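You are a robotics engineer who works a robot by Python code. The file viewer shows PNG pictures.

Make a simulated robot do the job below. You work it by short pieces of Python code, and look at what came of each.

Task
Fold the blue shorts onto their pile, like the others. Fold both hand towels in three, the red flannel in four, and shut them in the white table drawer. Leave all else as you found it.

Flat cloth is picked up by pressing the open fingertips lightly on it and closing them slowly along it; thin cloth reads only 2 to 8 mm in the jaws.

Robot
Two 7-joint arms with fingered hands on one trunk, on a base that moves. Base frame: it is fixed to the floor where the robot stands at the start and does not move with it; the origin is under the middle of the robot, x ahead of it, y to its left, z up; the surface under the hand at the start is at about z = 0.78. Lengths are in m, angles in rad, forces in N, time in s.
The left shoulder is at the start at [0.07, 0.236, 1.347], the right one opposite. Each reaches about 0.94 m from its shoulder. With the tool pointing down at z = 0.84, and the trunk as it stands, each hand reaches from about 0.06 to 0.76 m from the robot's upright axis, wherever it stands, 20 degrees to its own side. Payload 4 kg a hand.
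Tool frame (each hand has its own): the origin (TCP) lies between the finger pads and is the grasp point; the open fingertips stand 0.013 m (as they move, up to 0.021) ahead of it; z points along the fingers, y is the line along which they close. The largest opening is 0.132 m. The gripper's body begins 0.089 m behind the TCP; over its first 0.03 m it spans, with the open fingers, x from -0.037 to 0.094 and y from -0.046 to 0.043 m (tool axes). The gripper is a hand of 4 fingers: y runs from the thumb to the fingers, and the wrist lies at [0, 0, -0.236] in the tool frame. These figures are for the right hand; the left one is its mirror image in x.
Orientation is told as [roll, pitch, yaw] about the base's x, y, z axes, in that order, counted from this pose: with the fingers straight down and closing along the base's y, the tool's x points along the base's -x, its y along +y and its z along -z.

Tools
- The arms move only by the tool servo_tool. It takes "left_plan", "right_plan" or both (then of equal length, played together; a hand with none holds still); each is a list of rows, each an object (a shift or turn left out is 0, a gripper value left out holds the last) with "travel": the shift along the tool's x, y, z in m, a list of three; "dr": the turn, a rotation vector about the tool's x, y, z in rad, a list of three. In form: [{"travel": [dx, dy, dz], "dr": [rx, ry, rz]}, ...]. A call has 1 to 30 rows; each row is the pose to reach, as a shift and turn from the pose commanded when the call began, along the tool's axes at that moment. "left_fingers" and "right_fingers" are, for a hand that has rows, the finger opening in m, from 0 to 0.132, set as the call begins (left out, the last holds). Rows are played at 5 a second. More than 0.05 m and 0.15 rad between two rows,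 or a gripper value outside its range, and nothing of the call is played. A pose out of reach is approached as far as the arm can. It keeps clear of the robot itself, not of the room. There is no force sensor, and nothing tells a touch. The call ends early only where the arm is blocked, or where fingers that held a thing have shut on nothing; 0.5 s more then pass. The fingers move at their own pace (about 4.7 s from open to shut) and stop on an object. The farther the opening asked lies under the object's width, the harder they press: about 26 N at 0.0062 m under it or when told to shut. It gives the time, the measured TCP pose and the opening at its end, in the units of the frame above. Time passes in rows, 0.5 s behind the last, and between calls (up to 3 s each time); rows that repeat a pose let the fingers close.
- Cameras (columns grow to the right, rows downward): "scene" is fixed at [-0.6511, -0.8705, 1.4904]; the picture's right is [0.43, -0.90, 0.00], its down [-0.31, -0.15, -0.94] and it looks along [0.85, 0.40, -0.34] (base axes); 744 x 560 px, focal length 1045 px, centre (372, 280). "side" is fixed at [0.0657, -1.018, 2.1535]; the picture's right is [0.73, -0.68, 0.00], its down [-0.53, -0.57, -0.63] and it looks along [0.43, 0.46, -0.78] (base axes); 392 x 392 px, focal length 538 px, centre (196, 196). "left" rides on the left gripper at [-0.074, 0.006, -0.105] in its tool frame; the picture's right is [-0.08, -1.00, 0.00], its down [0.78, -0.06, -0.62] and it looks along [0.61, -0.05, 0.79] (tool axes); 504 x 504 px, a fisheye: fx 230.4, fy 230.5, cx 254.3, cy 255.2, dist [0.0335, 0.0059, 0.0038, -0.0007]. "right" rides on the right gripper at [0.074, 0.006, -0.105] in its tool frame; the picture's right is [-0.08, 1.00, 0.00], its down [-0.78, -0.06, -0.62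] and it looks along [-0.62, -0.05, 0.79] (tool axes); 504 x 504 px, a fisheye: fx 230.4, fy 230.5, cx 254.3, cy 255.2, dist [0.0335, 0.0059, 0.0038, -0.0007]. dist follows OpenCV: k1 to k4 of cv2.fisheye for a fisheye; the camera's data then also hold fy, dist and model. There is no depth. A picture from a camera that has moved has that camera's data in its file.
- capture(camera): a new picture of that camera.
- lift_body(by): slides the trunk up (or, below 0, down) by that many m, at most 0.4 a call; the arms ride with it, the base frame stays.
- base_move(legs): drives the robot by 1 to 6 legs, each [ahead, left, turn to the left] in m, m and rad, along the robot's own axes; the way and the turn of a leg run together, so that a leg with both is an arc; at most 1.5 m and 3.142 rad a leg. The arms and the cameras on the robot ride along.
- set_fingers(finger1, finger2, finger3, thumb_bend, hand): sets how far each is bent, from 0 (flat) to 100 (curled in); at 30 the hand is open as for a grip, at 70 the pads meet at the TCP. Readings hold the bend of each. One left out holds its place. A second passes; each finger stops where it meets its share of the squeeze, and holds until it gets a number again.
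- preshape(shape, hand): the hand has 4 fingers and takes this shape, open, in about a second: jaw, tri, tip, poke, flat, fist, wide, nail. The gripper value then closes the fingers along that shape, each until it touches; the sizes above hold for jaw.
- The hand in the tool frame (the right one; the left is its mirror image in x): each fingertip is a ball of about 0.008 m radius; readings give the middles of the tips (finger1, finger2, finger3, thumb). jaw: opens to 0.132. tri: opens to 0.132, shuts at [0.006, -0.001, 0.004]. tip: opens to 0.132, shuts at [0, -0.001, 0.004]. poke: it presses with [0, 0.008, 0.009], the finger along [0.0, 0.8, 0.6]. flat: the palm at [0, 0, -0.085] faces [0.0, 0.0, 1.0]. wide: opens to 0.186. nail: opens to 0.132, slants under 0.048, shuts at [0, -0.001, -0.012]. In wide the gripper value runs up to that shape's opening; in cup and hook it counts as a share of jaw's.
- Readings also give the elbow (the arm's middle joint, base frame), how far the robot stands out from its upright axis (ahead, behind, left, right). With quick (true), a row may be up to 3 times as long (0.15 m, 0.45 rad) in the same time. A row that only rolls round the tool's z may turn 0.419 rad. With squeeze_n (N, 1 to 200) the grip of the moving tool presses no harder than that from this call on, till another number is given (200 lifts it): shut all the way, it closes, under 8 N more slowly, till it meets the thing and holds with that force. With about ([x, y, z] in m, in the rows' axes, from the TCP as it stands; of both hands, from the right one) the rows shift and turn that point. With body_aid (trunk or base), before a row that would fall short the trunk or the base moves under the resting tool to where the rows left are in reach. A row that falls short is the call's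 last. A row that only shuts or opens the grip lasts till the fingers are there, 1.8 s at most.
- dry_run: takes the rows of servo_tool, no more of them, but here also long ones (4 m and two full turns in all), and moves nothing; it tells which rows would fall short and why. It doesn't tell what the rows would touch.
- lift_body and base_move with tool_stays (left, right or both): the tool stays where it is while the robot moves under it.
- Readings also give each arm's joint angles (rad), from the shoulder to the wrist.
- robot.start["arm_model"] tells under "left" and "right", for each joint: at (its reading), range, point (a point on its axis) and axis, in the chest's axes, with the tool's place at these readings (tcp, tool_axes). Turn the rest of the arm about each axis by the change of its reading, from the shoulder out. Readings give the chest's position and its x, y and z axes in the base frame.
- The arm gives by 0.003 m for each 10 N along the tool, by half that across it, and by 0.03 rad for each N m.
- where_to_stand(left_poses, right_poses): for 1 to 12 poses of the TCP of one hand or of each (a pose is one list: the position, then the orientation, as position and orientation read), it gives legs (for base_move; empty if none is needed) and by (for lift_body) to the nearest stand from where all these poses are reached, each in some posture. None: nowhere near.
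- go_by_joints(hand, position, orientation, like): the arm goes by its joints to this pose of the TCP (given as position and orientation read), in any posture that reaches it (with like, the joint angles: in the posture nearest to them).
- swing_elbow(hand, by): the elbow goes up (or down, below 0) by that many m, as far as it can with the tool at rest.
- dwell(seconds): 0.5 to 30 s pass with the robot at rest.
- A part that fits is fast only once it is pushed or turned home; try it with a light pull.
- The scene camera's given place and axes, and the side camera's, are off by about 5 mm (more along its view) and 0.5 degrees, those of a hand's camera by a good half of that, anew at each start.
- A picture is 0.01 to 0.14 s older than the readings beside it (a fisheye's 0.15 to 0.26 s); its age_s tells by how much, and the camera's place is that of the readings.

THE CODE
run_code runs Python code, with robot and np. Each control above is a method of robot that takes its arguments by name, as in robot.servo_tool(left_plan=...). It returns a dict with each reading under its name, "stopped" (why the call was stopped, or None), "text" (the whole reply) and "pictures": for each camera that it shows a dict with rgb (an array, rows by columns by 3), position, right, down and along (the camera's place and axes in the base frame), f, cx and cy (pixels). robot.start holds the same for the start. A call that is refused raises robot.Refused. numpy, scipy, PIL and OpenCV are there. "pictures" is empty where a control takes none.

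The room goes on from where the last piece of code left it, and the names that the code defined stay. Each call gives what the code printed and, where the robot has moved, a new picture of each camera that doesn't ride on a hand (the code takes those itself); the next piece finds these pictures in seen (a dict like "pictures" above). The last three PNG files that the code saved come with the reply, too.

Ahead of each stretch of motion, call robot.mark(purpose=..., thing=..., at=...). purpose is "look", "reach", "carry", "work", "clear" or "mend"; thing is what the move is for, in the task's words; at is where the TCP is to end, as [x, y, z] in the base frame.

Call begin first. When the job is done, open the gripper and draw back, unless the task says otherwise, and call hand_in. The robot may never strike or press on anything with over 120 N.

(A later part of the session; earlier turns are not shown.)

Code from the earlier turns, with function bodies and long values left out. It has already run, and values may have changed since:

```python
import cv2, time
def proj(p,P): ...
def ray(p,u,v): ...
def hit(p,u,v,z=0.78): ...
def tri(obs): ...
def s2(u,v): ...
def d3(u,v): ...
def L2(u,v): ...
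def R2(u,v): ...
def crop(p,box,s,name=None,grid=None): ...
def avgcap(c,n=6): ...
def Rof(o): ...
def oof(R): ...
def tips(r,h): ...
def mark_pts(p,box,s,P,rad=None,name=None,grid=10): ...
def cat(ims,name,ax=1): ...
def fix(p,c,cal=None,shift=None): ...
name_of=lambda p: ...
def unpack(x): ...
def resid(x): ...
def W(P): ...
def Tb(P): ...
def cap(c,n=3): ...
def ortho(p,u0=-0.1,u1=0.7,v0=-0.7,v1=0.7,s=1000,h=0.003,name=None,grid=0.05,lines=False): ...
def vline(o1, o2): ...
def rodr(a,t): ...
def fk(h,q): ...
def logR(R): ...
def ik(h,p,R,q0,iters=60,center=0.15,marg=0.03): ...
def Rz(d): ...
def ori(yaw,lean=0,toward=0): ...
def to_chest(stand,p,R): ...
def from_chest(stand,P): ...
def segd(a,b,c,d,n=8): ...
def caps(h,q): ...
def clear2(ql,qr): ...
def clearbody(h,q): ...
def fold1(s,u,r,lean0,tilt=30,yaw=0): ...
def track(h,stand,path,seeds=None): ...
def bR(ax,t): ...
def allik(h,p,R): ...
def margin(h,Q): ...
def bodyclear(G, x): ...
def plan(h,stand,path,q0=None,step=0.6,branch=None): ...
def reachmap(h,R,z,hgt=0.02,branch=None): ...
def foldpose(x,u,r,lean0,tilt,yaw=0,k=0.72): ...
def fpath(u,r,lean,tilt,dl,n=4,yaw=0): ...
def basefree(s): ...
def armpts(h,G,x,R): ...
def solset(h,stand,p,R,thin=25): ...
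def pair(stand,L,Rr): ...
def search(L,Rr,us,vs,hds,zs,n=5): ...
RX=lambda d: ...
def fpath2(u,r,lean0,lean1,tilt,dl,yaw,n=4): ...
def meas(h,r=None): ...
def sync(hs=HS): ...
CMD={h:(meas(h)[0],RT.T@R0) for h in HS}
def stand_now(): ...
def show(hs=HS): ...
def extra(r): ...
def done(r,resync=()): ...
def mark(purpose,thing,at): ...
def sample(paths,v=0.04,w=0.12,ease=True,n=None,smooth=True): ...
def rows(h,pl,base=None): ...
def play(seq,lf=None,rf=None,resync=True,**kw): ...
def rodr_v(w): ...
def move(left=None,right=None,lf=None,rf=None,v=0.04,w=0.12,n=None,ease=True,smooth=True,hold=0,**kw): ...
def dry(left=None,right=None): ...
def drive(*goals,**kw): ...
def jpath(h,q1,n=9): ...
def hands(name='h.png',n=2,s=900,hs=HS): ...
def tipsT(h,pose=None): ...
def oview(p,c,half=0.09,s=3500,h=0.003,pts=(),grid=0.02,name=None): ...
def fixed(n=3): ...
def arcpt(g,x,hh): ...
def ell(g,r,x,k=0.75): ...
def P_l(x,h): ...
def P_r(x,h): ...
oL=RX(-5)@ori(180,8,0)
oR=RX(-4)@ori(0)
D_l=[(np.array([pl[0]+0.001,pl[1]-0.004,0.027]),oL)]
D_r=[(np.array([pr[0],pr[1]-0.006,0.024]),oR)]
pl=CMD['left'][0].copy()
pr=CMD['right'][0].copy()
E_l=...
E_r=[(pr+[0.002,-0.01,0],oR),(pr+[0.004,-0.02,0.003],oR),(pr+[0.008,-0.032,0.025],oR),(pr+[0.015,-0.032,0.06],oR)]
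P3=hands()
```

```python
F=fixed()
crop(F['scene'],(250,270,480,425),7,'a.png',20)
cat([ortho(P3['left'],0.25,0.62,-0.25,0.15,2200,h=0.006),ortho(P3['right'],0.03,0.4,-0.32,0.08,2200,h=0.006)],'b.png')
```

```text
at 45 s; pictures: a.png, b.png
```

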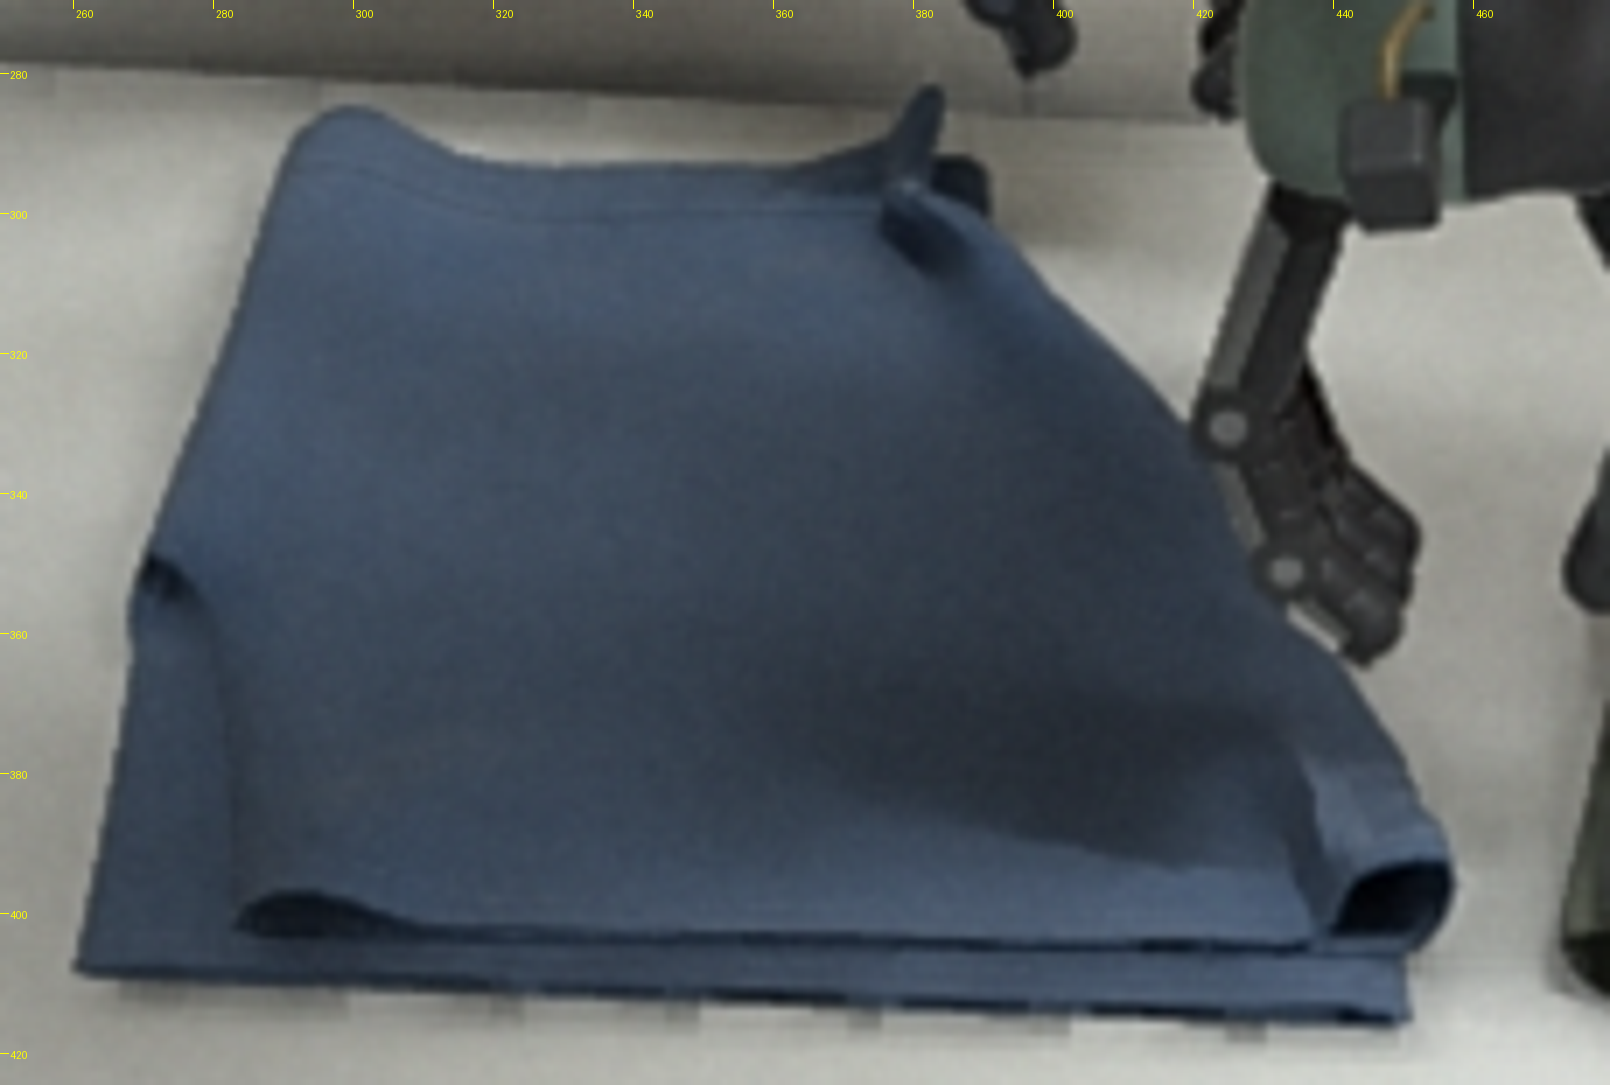

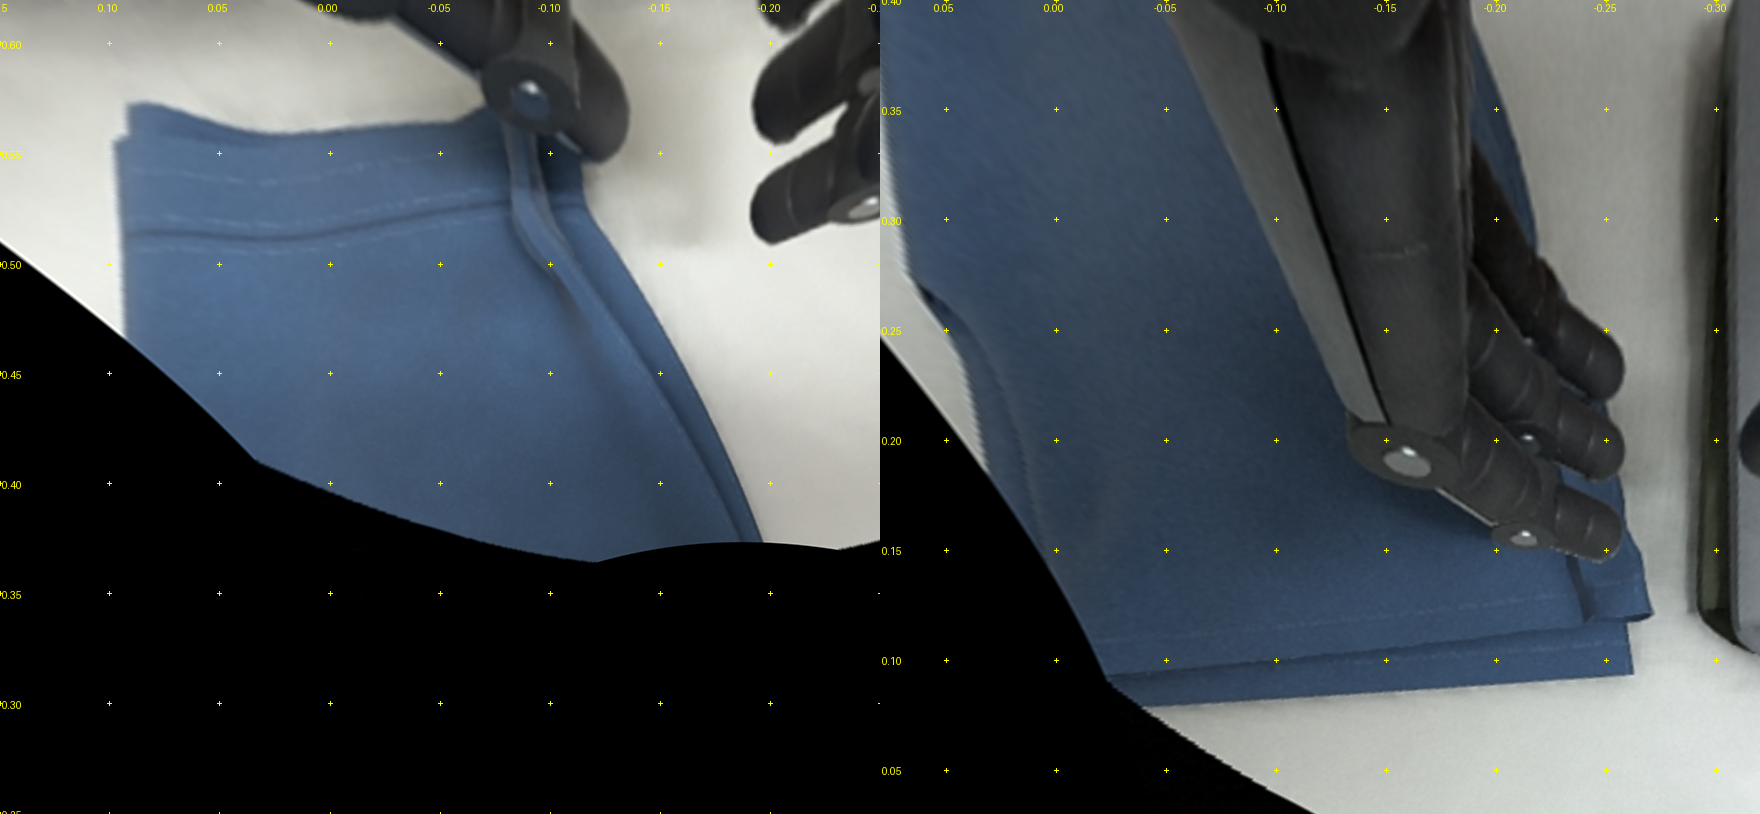

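```python
cat([ortho(F['side'],0,0.64,-0.35,0.25,1300,h=0.005),ortho(F['scene'],0,0.64,-0.35,0.25,1300,h=0.005)],'a.png')
t=time.time(); res=[]
lay=[(-0.59,0.27,35),(-0.52,0.2,40),(-0.43,0.12,45),(-0.335,0.052,45)]
for yl,yr in ((180,0),(0,0)):
  Lp=[(np.array([0.36,v,h]),ori(yl,l,-90)) for v,h,l in lay]; Rp=[(np.array([0.152,v,h]),ori(yr,l,-90)) for v,h,l in lay]
  for u in (-0.12,-0.16,-0.2):
    for v in (-0.05,0.0,0.05,0.1,0.15):
      for hd in (-35,-45,-55,-65):
        s=(u,v,hd,1.347); a=plan('left',s,Lp,step=0.9)
        if a[0]<0: continue
        b=plan('right',s,Rp,step=0.9)
        if b[0]<0: continue
        pp=[pair(s,Lp[i],Rp[i]) for i in (0,3)]
        if None in pp: continue
        res.append((round(min(a[0],b[0],pp[0][0],pp[1][0]),2),yl,yr,s,pp[0][1:4],pp[1][1:]))
for r_ in sorted(res,key=lambda r:-r[0])[:12]: print(r_)
```

```text
(0.32, 0, 0, (-0.12, 0.1, -65, 1.347), (0.5, 0.37, 0.11), (0.5, 0.34, 0.11, array([ 0. ,  0.6, -0.2,  1.6, -0.6, -0.5, -2.5]), array([ 0.7, -0.1, -1.4,  1.3, -0.9, -1.7, -0.4])))
(0.3, 0, 0, (-0.16, 0.1, -65, 1.347), (0.5, 0.3, 0.11), (0.5, 0.31, 0.11, array([ 0.1,  0.7, -0.3,  1.6, -0.6, -0.4, -2.4]), array([ 0.7, -0.1, -1.6,  1.2,  0. , -1.6, -1.2])))
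(0.27, 0, 0, (-0.16, 0.05, -65, 1.347), (0.5, 0.31, 0.11), (0.5, 0.27, 0.11, array([-0. ,  0.7, -0.2,  1.7, -0.6, -0.4, -2.4]), array([ 0.7, -0.1, -1.7,  1.3,  0. , -1.7, -1.2])))
(0.26, 0, 0, (-0.12, 0.1, -55, 1.347), (0.31, 0.26, 0.1), (0.5, 0.26, 0.11, array([ 0.3,  0.5, -0.5,  1.5, -0.6, -0.5, -2.5]), array([ 0.7,  0.2, -1.5,  1.5, -0.1, -1.7, -1.1])))
(0.26, 0, 0, (-0.12, 0.15, -65, 1.347), (0.26, 0.39, 0.09), (0.5, 0.43, 0.11, array([ 0.2,  0.5, -0.3,  1.5, -0.6, -0.5, -2.5]), array([ 0.7,  0. , -1.6,  1.3,  0.4, -1.6, -1.6])))
(0.26, 0, 0, (-0.2, 0.05, -55, 1.347), (0.26, 0.26, 0.11), (0.5, 0.28, 0.11, array([ 0.3,  0.7, -0.5,  1.4, -0.6, -0.3, -2.4]), array([ 0.7, -0.1, -1.5,  1.2,  0. , -1.7, -1.2])))
(0.25, 0, 0, (-0.12, 0.05, -65, 1.347), (0.5, 0.28, 0.11), (0.5, 0.26, 0.11, array([-0.1,  0.6, -0.1,  1.8, -0.6, -0.5, -2.5]), array([ 0.7, -0. , -1.7,  1.4,  0. , -1.7, -1.2])))
(0.21, 0, 0, (-0.16, 0.0, -65, 1.347), (0.5, 0.21, 0.11), (0.5, 0.22, 0.11, array([-0.2,  0.7,  0. ,  1.8, -0.7, -0.4, -2.5]), array([ 0.7, -0.2, -1.7,  1.3, -0. , -1.8, -1.1])))
(0.21, 0, 0, (-0.16, 0.05, -55, 1.347), (0.5, 0.28, 0.1), (0.5, 0.23, 0.11, array([ 0.2,  0.6, -0.4,  1.5, -0.7, -0.4, -2.5]), array([ 0.7,  0. , -1.6,  1.4, -0. , -1.8, -1.1])))
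(0.18, 180, 0, (-0.12, 0.05, -65, 1.347), (0.5, 0.28, 0.06), (0.5, 0.26, 0.06, array([-0.1,  0.2,  0.2,  1.7, -0.9, -0.7,  0.4]), array([ 0.7, -0. , -1.7,  1.4,  0. , -1.7, -1.2])))
(0.18, 180, 0, (-0.12, 0.1, -55, 1.347), (0.32, 0.31, 0.06), (0.5, 0.26, 0.06, array([ 0.2,  0.3, -0.2,  1.5, -0.7, -0.6,  0.4]), array([ 0.7,  0.2, -1.5,  1.5, -0.1, -1.7, -1.1])))
(0.18, 180, 0, (-0.12, 0.1, -65, 1.347), (0.5, 0.37, 0.06), (0.5, 0.34, 0.06, array([ 0. ,  0.3,  0.1,  1.6, -0.8, -0.7,  0.4]), array([ 0.7, -0.1, -1.4,  1.3, -0.9, -1.7, -0.4])))
at 45 s; pictures: a.png
```

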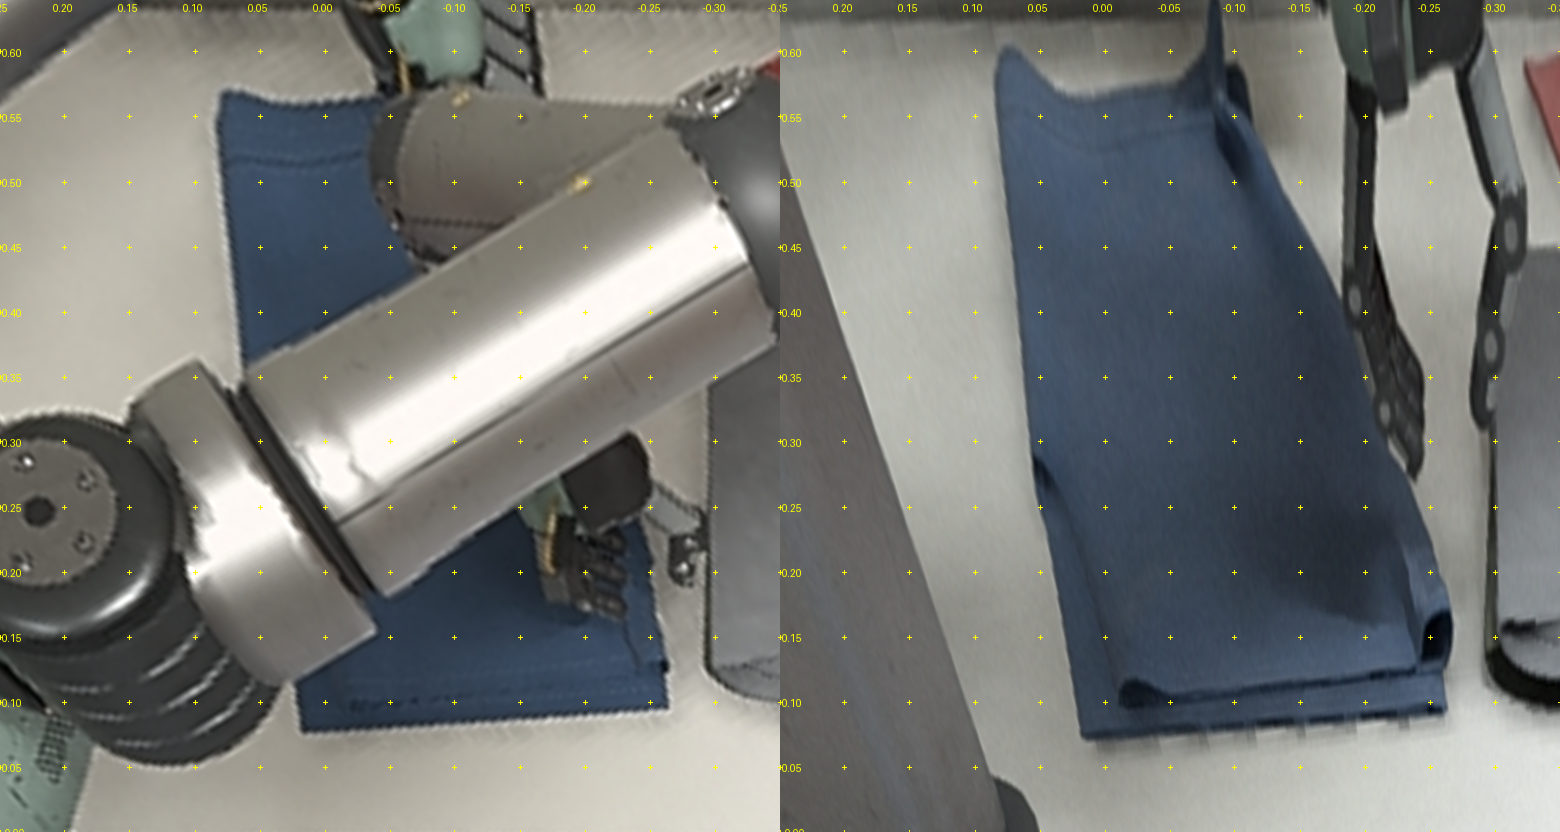

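```python
gL=np.array([0.297,0.028,0.02]); gR=np.array([0.315,-0.177,0.02]); oL=ori(-85); oR=ori(95)
L=[([0.43,-0.03,0.10],ori(-140,8,0)),(gL+[0,0,0.045],oL)]; Rr=[([0.19,-0.25,0.09],ori(35)),(gR+[0,0,0.045],oR)]
r=dry(left=L+[(gL,oL)],right=Rr+[(gR,oR)])
if 'every row is in reach' in r:
    mark('reach','blue shorts',gL)
    r=move(left=L,right=Rr,lf=0.075,rf=0.075,v=0.04,w=0.13)
    show(); P3=hands()
    cat([oview(P3['left'],gL,0.1,pts=tipsT('left',(gL,oL)),h=0.006),oview(P3['right'],gR,0.1,pts=tipsT('right',(gR,oR)),h=0.006)],'a.png')
```

```text
NOTE: every row is in reach | left fingertips at the last pose, as now bent (base frame): [[0.784, -0.07, 0.795], [0.775, -0.049, 0.795], [0.767, -0.028, 0.795], [0.73, -0.067, 0.797]] | right fingertips at the last pose, as now bent (base frame): [[0.815, -0.279, 0.795], [0.806, -0.258, 0.795], [0.798, -0.237, 0.795], [0.851, -0.241, 0.797]]
NOTE: left joints allow a turn about the tool's z of: [1.047, -2.793] | right joints allow a turn about the tool's z of: [4.014, -2.443]
left p [0.2979 0.0285 0.0656] err [0.0003 0.0001 0.0002] aerr 0.003 w 0.0739 q [ 0.03 -0.03 -0.31  1.85 -0.08 -1.89  0.76] elb [0.01 0.23 0.22]
right p [ 0.3139 -0.1763  0.0651] err [-0.0003  0.0002  0.    ] aerr 0.004 w 0.0744 q [ 1.57  0.22 -2.22  1.5  -0.93  0.04 -0.65] elb [ 0.15 -0.34  0.55]
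stand [ -0.161   0.053 -16.729   1.346] t 50.0
at 50 s; pictures: scene, side, h.png, a.png
```

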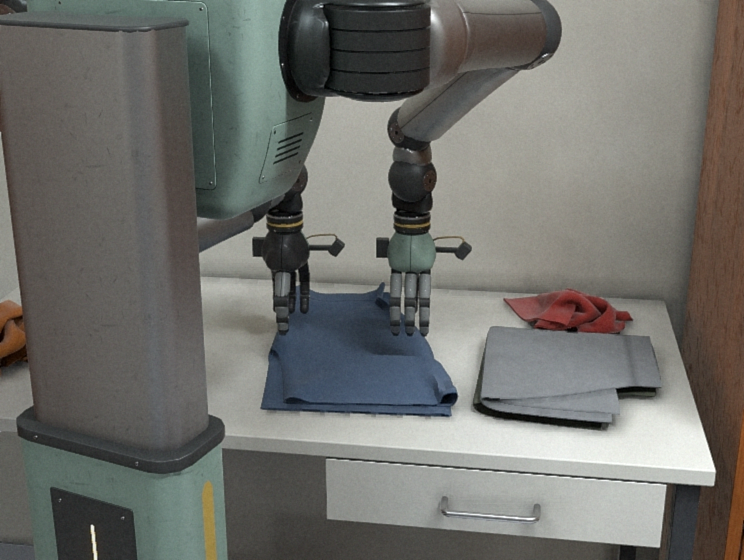

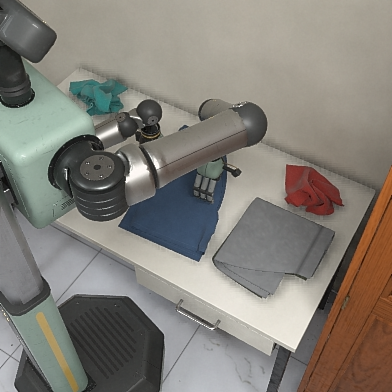

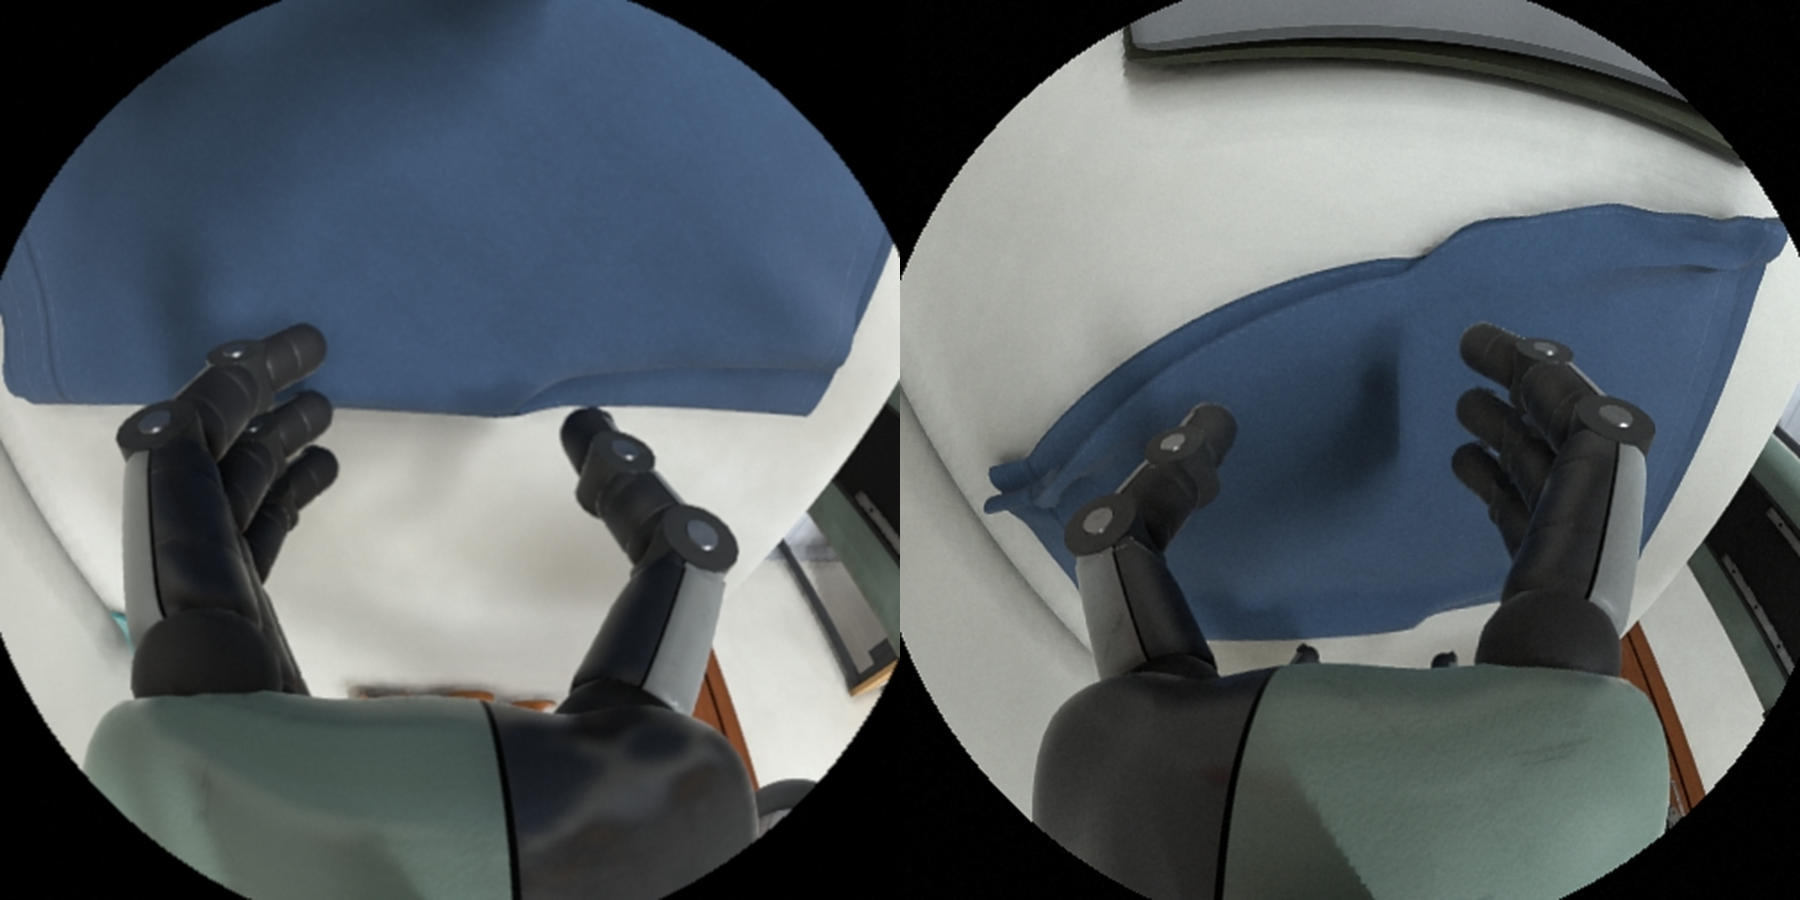

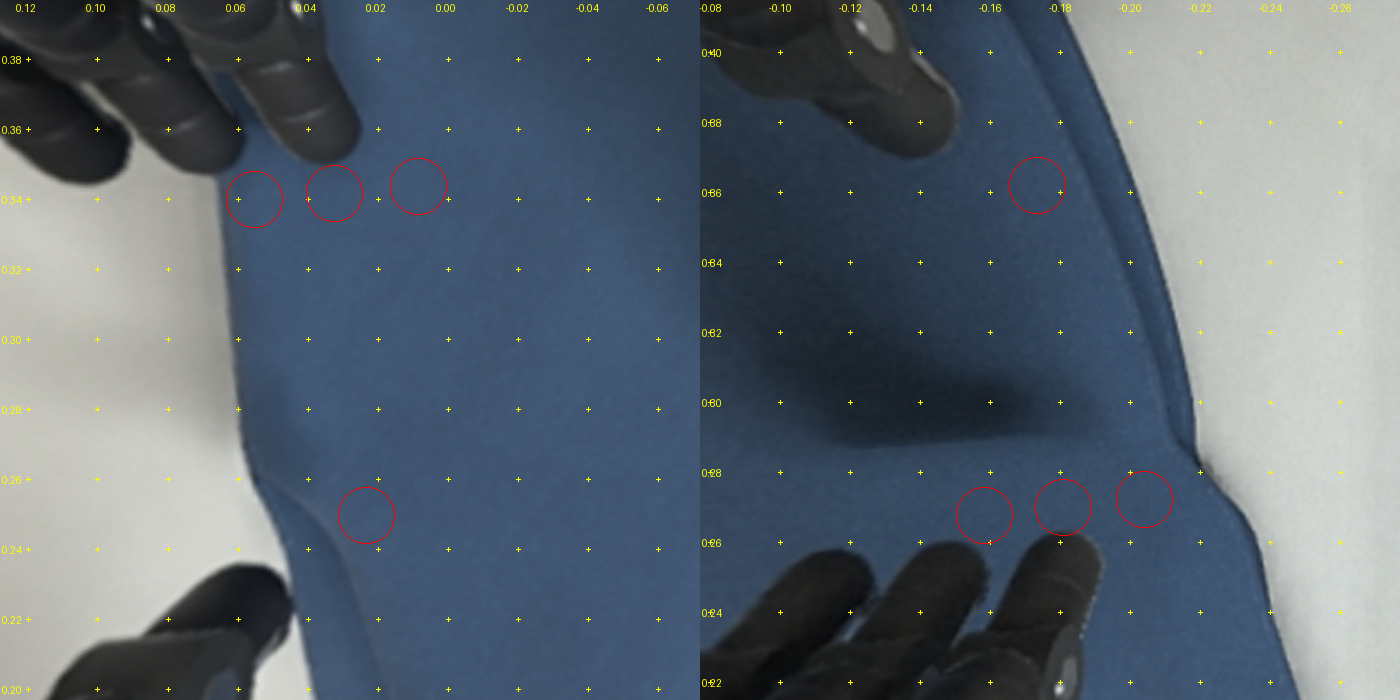

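```python
def lev(R,deg=1.1): return R@rodr(np.array([1.,0,0]),np.radians(-deg))   # thumb side a little lower
oL=lev(ori(-85)); oR=lev(ori(95)); print(oL@np.array([0,-0.046,0.003]),oL@np.array([0,0.046,0.005]))
gL=np.array([0.297,0.023,0.0175]); gR=np.array([0.314,-0.173,0.0165])
r=move(left=[(gL+[0,0,0.012],oL),(gL,oL)],right=[(gR+[0,0,0.012],oR),(gR,oR)],v=0.012,resync=False)
show(); print(tipsT('left'),tipsT('right'))
```

```text
[-0.0458 -0.004  -0.0039] [ 0.0459  0.004  -0.0041]
NOTE: left joints allow a turn about the tool's z of: [1.92, -3.142] | right joints allow a turn about the tool's z of: [4.189, -2.443]
left p [0.2969 0.023  0.0194] err [-0.0001  0.      0.0019] aerr 0.006 w 0.0739 q [ 0.02  0.   -0.35  1.75 -0.07 -1.74  0.79] elb [0.   0.24 0.22]
right p [ 0.3137 -0.1731  0.0168] err [-0.0003 -0.0001  0.0003] aerr 0.003 w 0.0744 q [ 1.47  0.17 -2.25  1.36 -0.88  0.04 -0.71] elb [ 0.16 -0.32  0.51]
stand [ -0.161   0.053 -16.729   1.346] t 51.9
[[0.3437 0.0035 0.015 ]
 [0.3415 0.0276 0.0157]
 [0.3398 0.0505 0.0149]
 [0.2496 0.0182 0.0142]] [[ 0.2709 -0.2001  0.0129]
 [ 0.2685 -0.177   0.0131]
 [ 0.2664 -0.1543  0.013 ]
 [ 0.3605 -0.1696  0.0114]]
at 52 s; pictures: scene, side
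```

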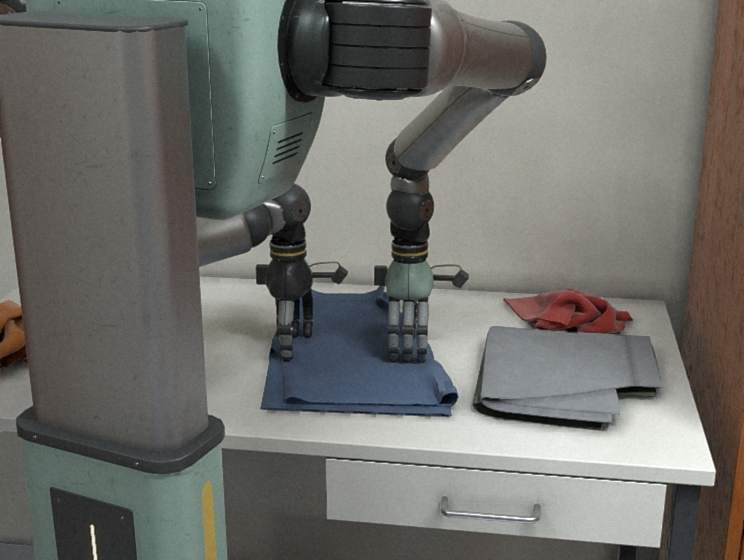

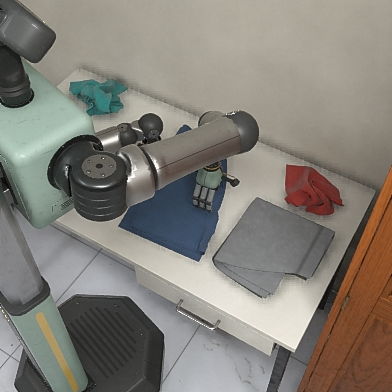

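```python
gR=np.array([0.314,-0.173,0.0145]); oR=lev(ori(95),0.5); oL=lev(ori(-85),0.8)
r=move(left=[(gL,oL)],right=[(gR,oR)],n=1,hold=6,lf=0.035,rf=0.035,resync=False)
show(); print(tipsT('left'),tipsT('right')); P3=hands()
```

```text
NOTE: left joints allow a turn about the tool's z of: [1.745, -3.142] | right joints allow a turn about the tool's z of: [4.189, -2.443]
left p [0.2976 0.0225 0.019 ] err [ 0.0006 -0.0005  0.0015] aerr 0.005 w 0.0197 q [ 0.02 -0.   -0.34  1.74 -0.07 -1.74  0.79] elb [0.   0.24 0.22]
right p [ 0.3135 -0.1735  0.0158] err [-0.0005 -0.0005  0.0013] aerr 0.002 w 0.0202 q [ 1.46  0.18 -2.22  1.36 -0.89  0.02 -0.72] elb [ 0.16 -0.33  0.51]
stand [ -0.161   0.053 -16.729   1.347] t 53.8
[[0.3145 0.0009 0.0155]
 [0.313  0.0236 0.0155]
 [0.3125 0.0467 0.0156]
 [0.2824 0.0214 0.018 ]] [[ 0.3007 -0.1979  0.0118]
 [ 0.2968 -0.1749  0.0114]
 [ 0.295  -0.1515  0.0116]
 [ 0.3281 -0.1722  0.0134]]
at 54 s; pictures: scene, side, h.png
```

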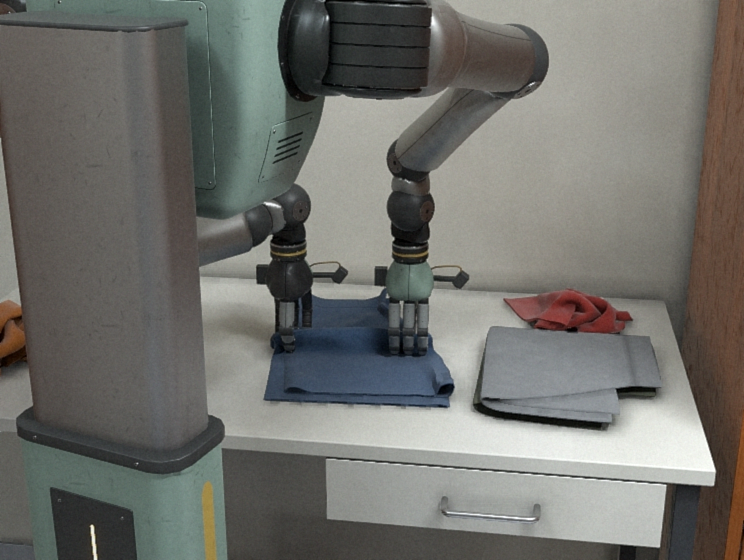

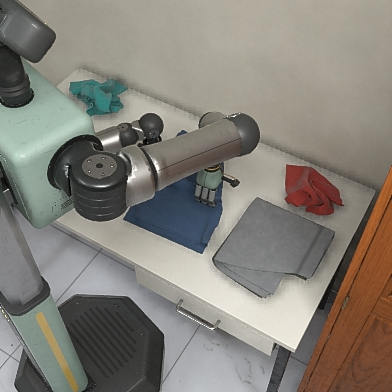

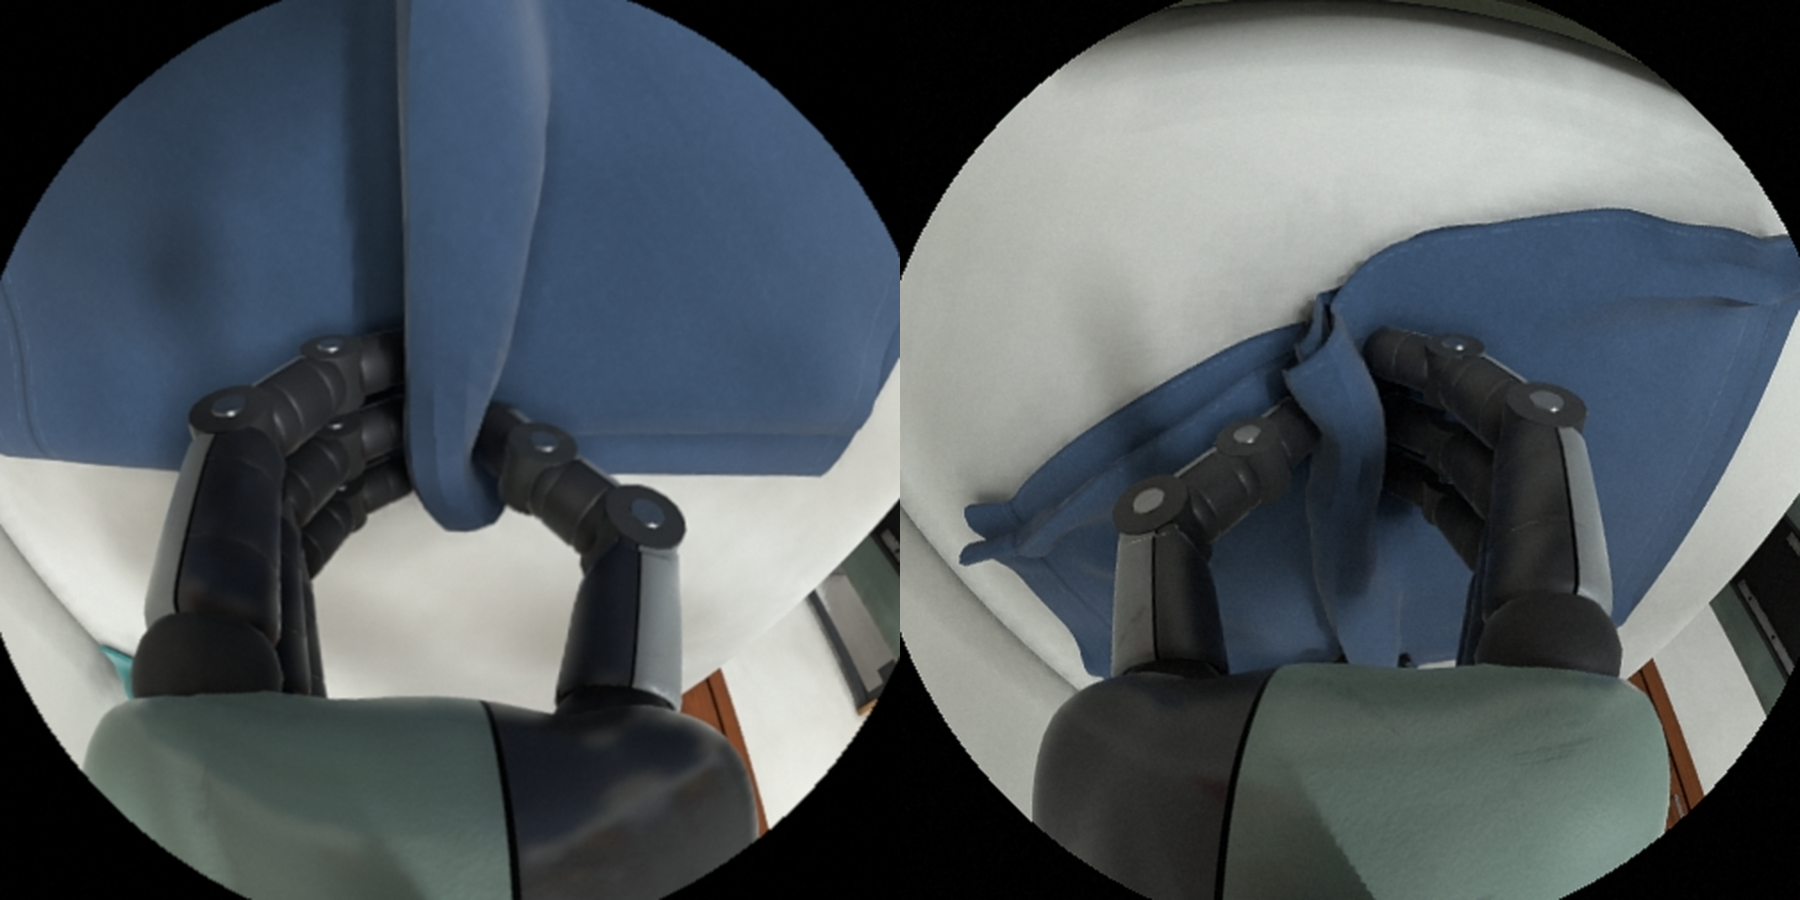

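```python
r=move(left=[(gL,oL)],right=[(gR,oR)],n=1,hold=3,lf=0,rf=0,resync=False)
show(); print(r['left_fingertips'],r['right_fingertips']); P3=hands()
cat([crop(P3['left'],(170,130,340,330),4),crop(P3['right'],(150,130,320,330),4)],'b.png')
```

```text
NOTE: left joints allow a turn about the tool's z of: [1.745, -3.142] | right joints allow a turn about the tool's z of: [4.189, -2.443]
left p [0.2978 0.0222 0.0191] err [ 0.0008 -0.0008  0.0016] aerr 0.007 w 0.0113 q [ 0.02 -0.   -0.34  1.74 -0.07 -1.74  0.79] elb [0.   0.24 0.22]
right p [ 0.3129 -0.1726  0.0164] err [-0.0011  0.0004  0.0019] aerr 0.003 w 0.0132 q [ 1.46  0.18 -2.22  1.36 -0.9   0.02 -0.72] elb [ 0.16 -0.33  0.51]
stand [ -0.161   0.053 -16.729   1.347] t 55.5
[[-0.0234, 0.0087, 0.0034], [0.0002, 0.0128, 0.0043], [0.0231, 0.0083, 0.0032], [0.0007, -0.0098, 0.0012]] [[0.0234, 0.0069, 0.0025], [-0.0006, 0.0154, 0.0054], [-0.0226, 0.0112, 0.0031], [0.0001, -0.0077, -0.0005]]
at 56 s; pictures: scene, side, h.png, b.png
```

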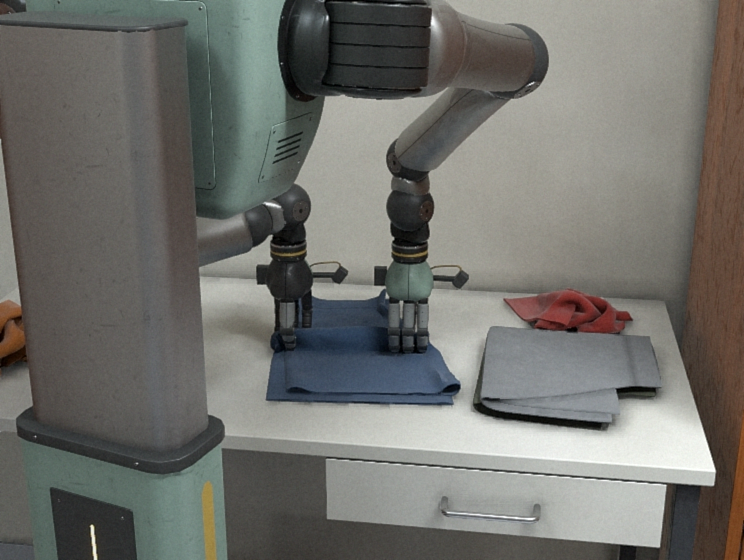

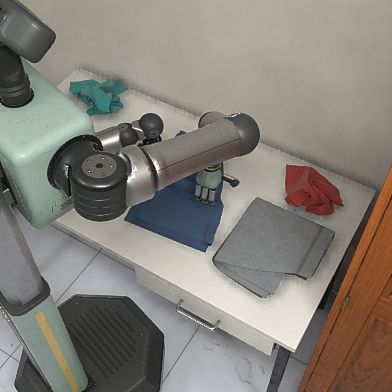

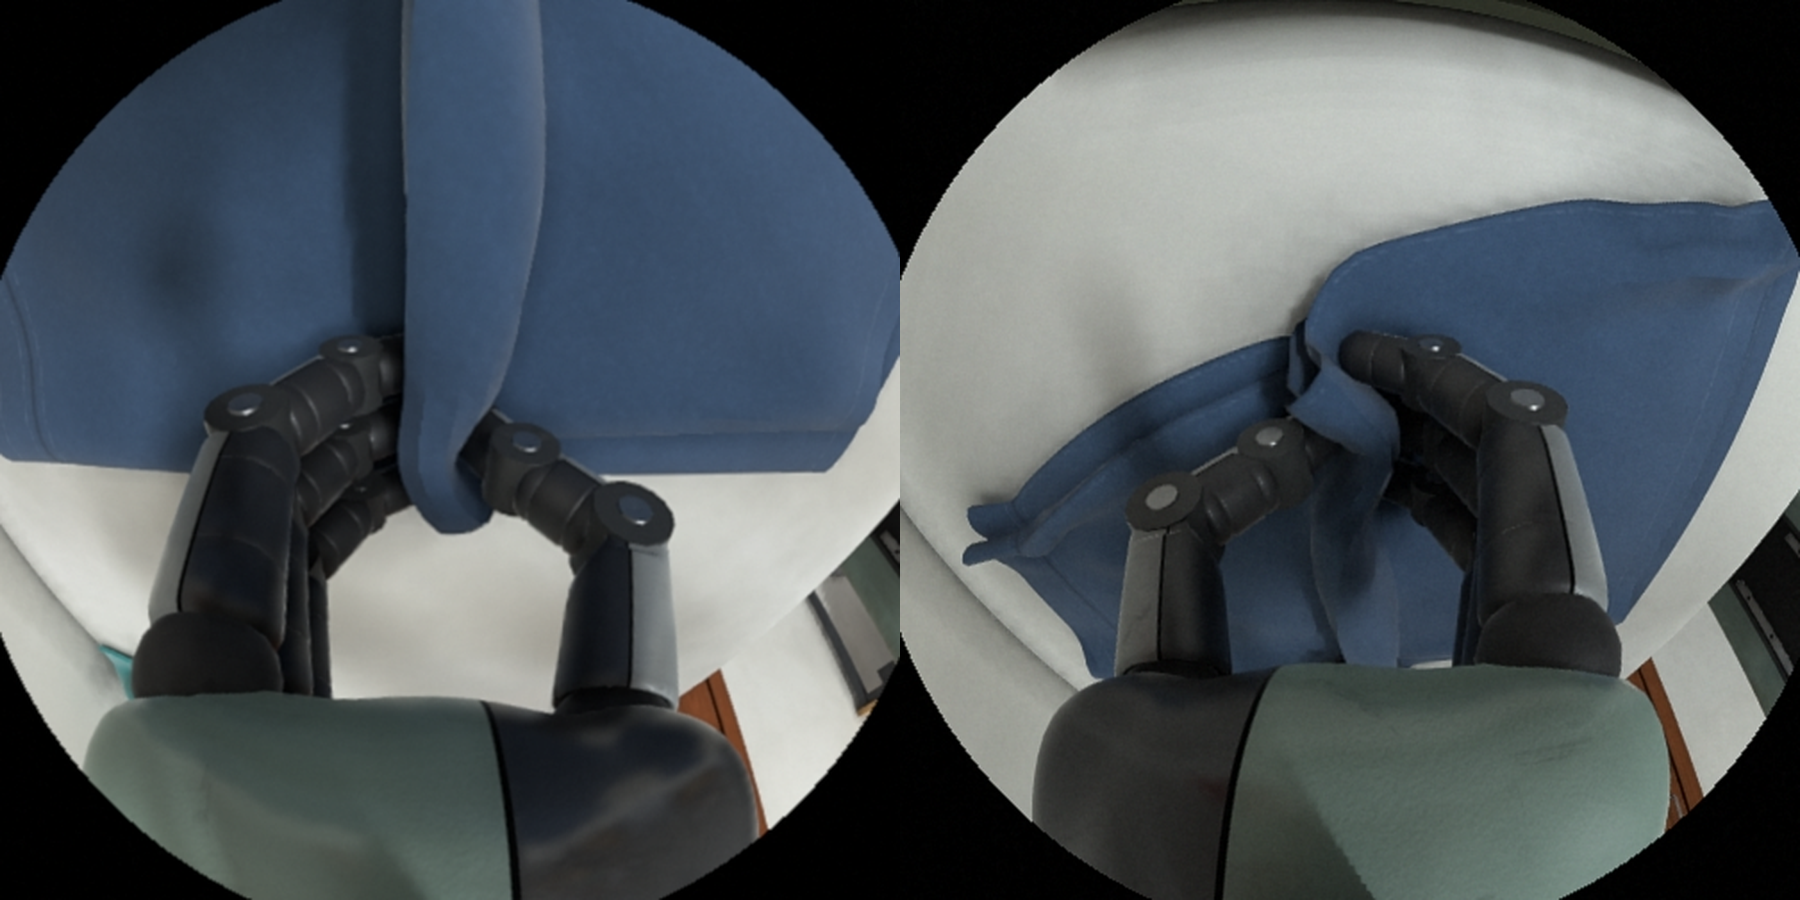

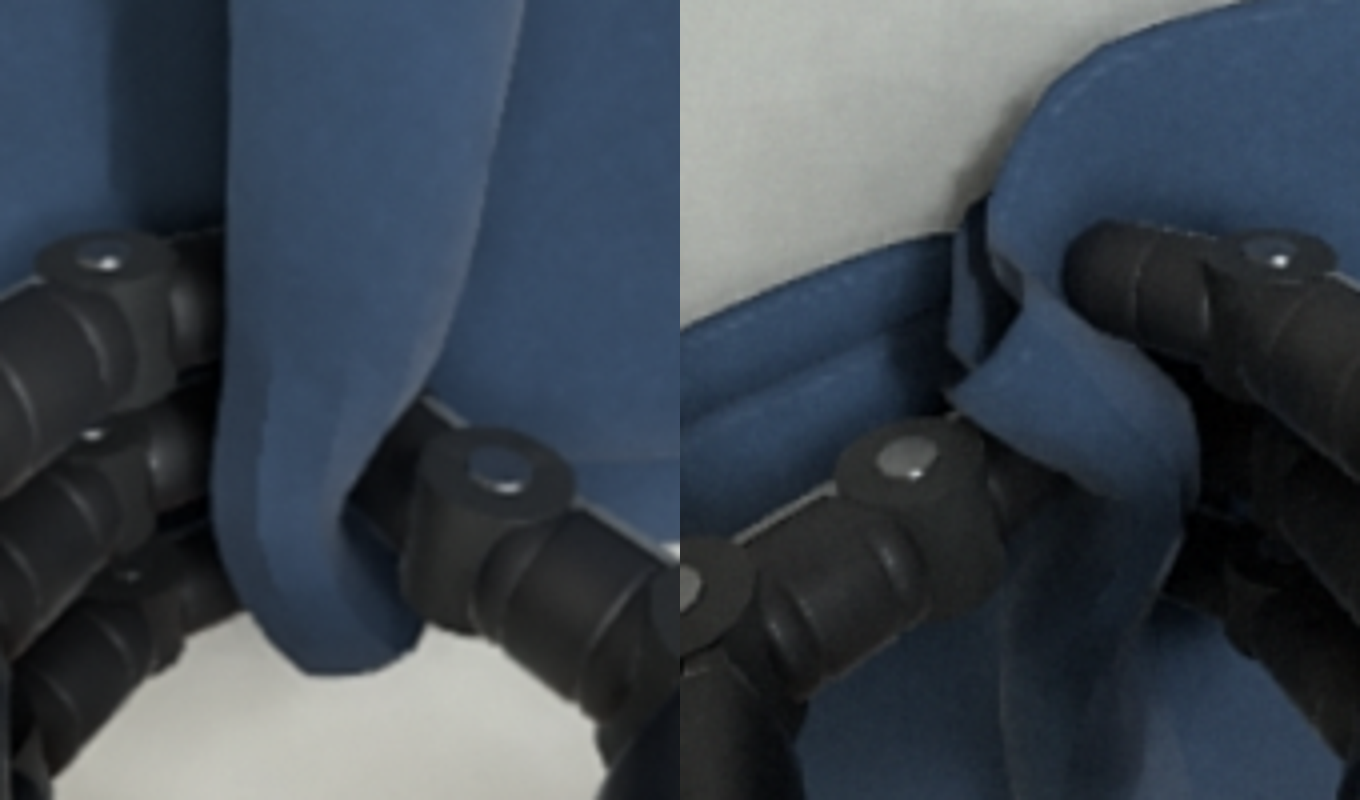

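```python
sync(); gl,gr=CMD['left'][0].copy(),CMD['right'][0].copy(); SEP=np.linalg.norm((gl-gr)[:2]); cen=(gl+gr)/2; ang0=np.degrees(np.arctan2(*(gl-gr)[1::-1]))-90; print(SEP,ang0)
def pairpose(c,ang,lean,sep,yl=-90,yr=90):
    e=Rz(ang)@np.array([0,1.,0]); c=np.array(c,float)
    return (c+e*sep/2,ori(yl+ang,lean,ang)),(c-e*sep/2,ori(yr+ang,lean,ang))
def pmove(wps,run=True,**kw):
    L=[pairpose(*w)[0] for w in wps]; Rr=[pairpose(*w)[1] for w in wps]
    if not run: return dry(left=L,right=Rr)
    return move(left=L,right=Rr,**kw)
wps=[(cen+[0,0,0.05],ang0,0,SEP),(cen+[0.005,0,0.2],ang0,15,SEP+0.003),(cen+[0.02,0,0.29],ang0-8,30,SEP+0.003)]
r=pmove(wps,False)
if 'every row is in reach' in r:
    mark('carry','blue shorts',[0.36,-0.335,0.05]); r=pmove(wps,v=0.025); show(); P3=hands()
```

```text
0.1953926559520598 4.430140776124389
NOTE: left hand would fall short: row 2, 3 (row 2: joint 6 at its end (1 is at the shoulder); short by 0.076 m and 0.14 rad; another posture of the arm reaches the last pose; with body_aid the robot looks for a place from which the rows are in reach) | left fingertips at the last pose, as now bent (base frame): [[0.803, -0.072, 1.087], [0.802, -0.048, 1.089], [0.792, -0.027, 1.087], [0.781, -0.053, 1.08]] | right fingertips at the last pose, as now bent (base frame): [[0.832, -0.269, 1.079], [0.822, -0.248, 1.074], [0.819, -0.225, 1.077], [0.839, -0.244, 1.09]]
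at 56 s; pictures: scene, side
```

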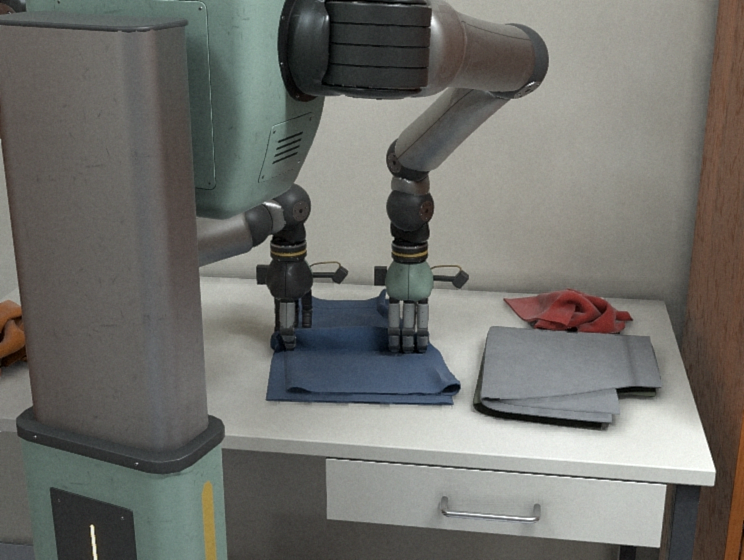

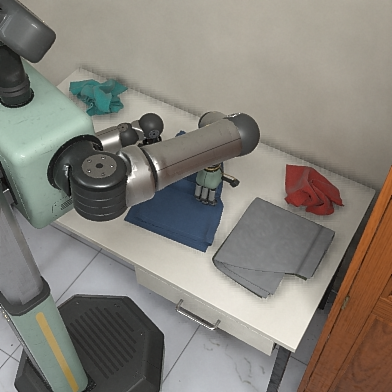

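```python
wps=[(cen+[0,0,0.04],ang0,6,SEP),(cen+[0.005,0,0.12],ang0,27,SEP+0.002),(cen+[0.02,0,0.21],ang0,43,SEP+0.003),(cen+[0.07,-0.02,0.29],ang0-12,50,SEP+0.003)]
r=pmove(wps,False)
if 'every row is in reach' in r:
    mark('carry','blue shorts',[0.36,-0.335,0.05]); r=pmove(wps,v=0.025); show(); P3=hands()
```

```text
NOTE: every row is in reach | left fingertips at the last pose, as now bent (base frame): [[0.861, -0.077, 1.09], [0.86, -0.054, 1.093], [0.853, -0.031, 1.09], [0.843, -0.056, 1.077]] | right fingertips at the last pose, as now bent (base frame): [[0.88, -0.275, 1.078], [0.873, -0.253, 1.071], [0.871, -0.23, 1.075], [0.883, -0.251, 1.092]]
NOTE: left joints allow a turn about the tool's z of: [4.538, -1.92] | right joints allow a turn about the tool's z of: [3.316, -3.142]
left p [0.3895 0.002  0.3048] err [ 0.0003 -0.0004 -0.0009] aerr 0.006 w 0.0091 q [ 0.47  0.46 -0.79  2.3  -0.25 -1.8   1.24] elb [0.17 0.34 0.29]
right p [ 0.3626 -0.1928  0.306 ] err [ 0.0001  0.0002 -0.0005] aerr 0.003 w 0.0089 q [ 1.85  0.53 -2.01  2.23 -1.1  -0.86 -0.13] elb [ 0.09 -0.42  0.64]
stand [ -0.161   0.053 -16.729   1.346] t 59.2
at 60 s; pictures: scene, side, h.png
```

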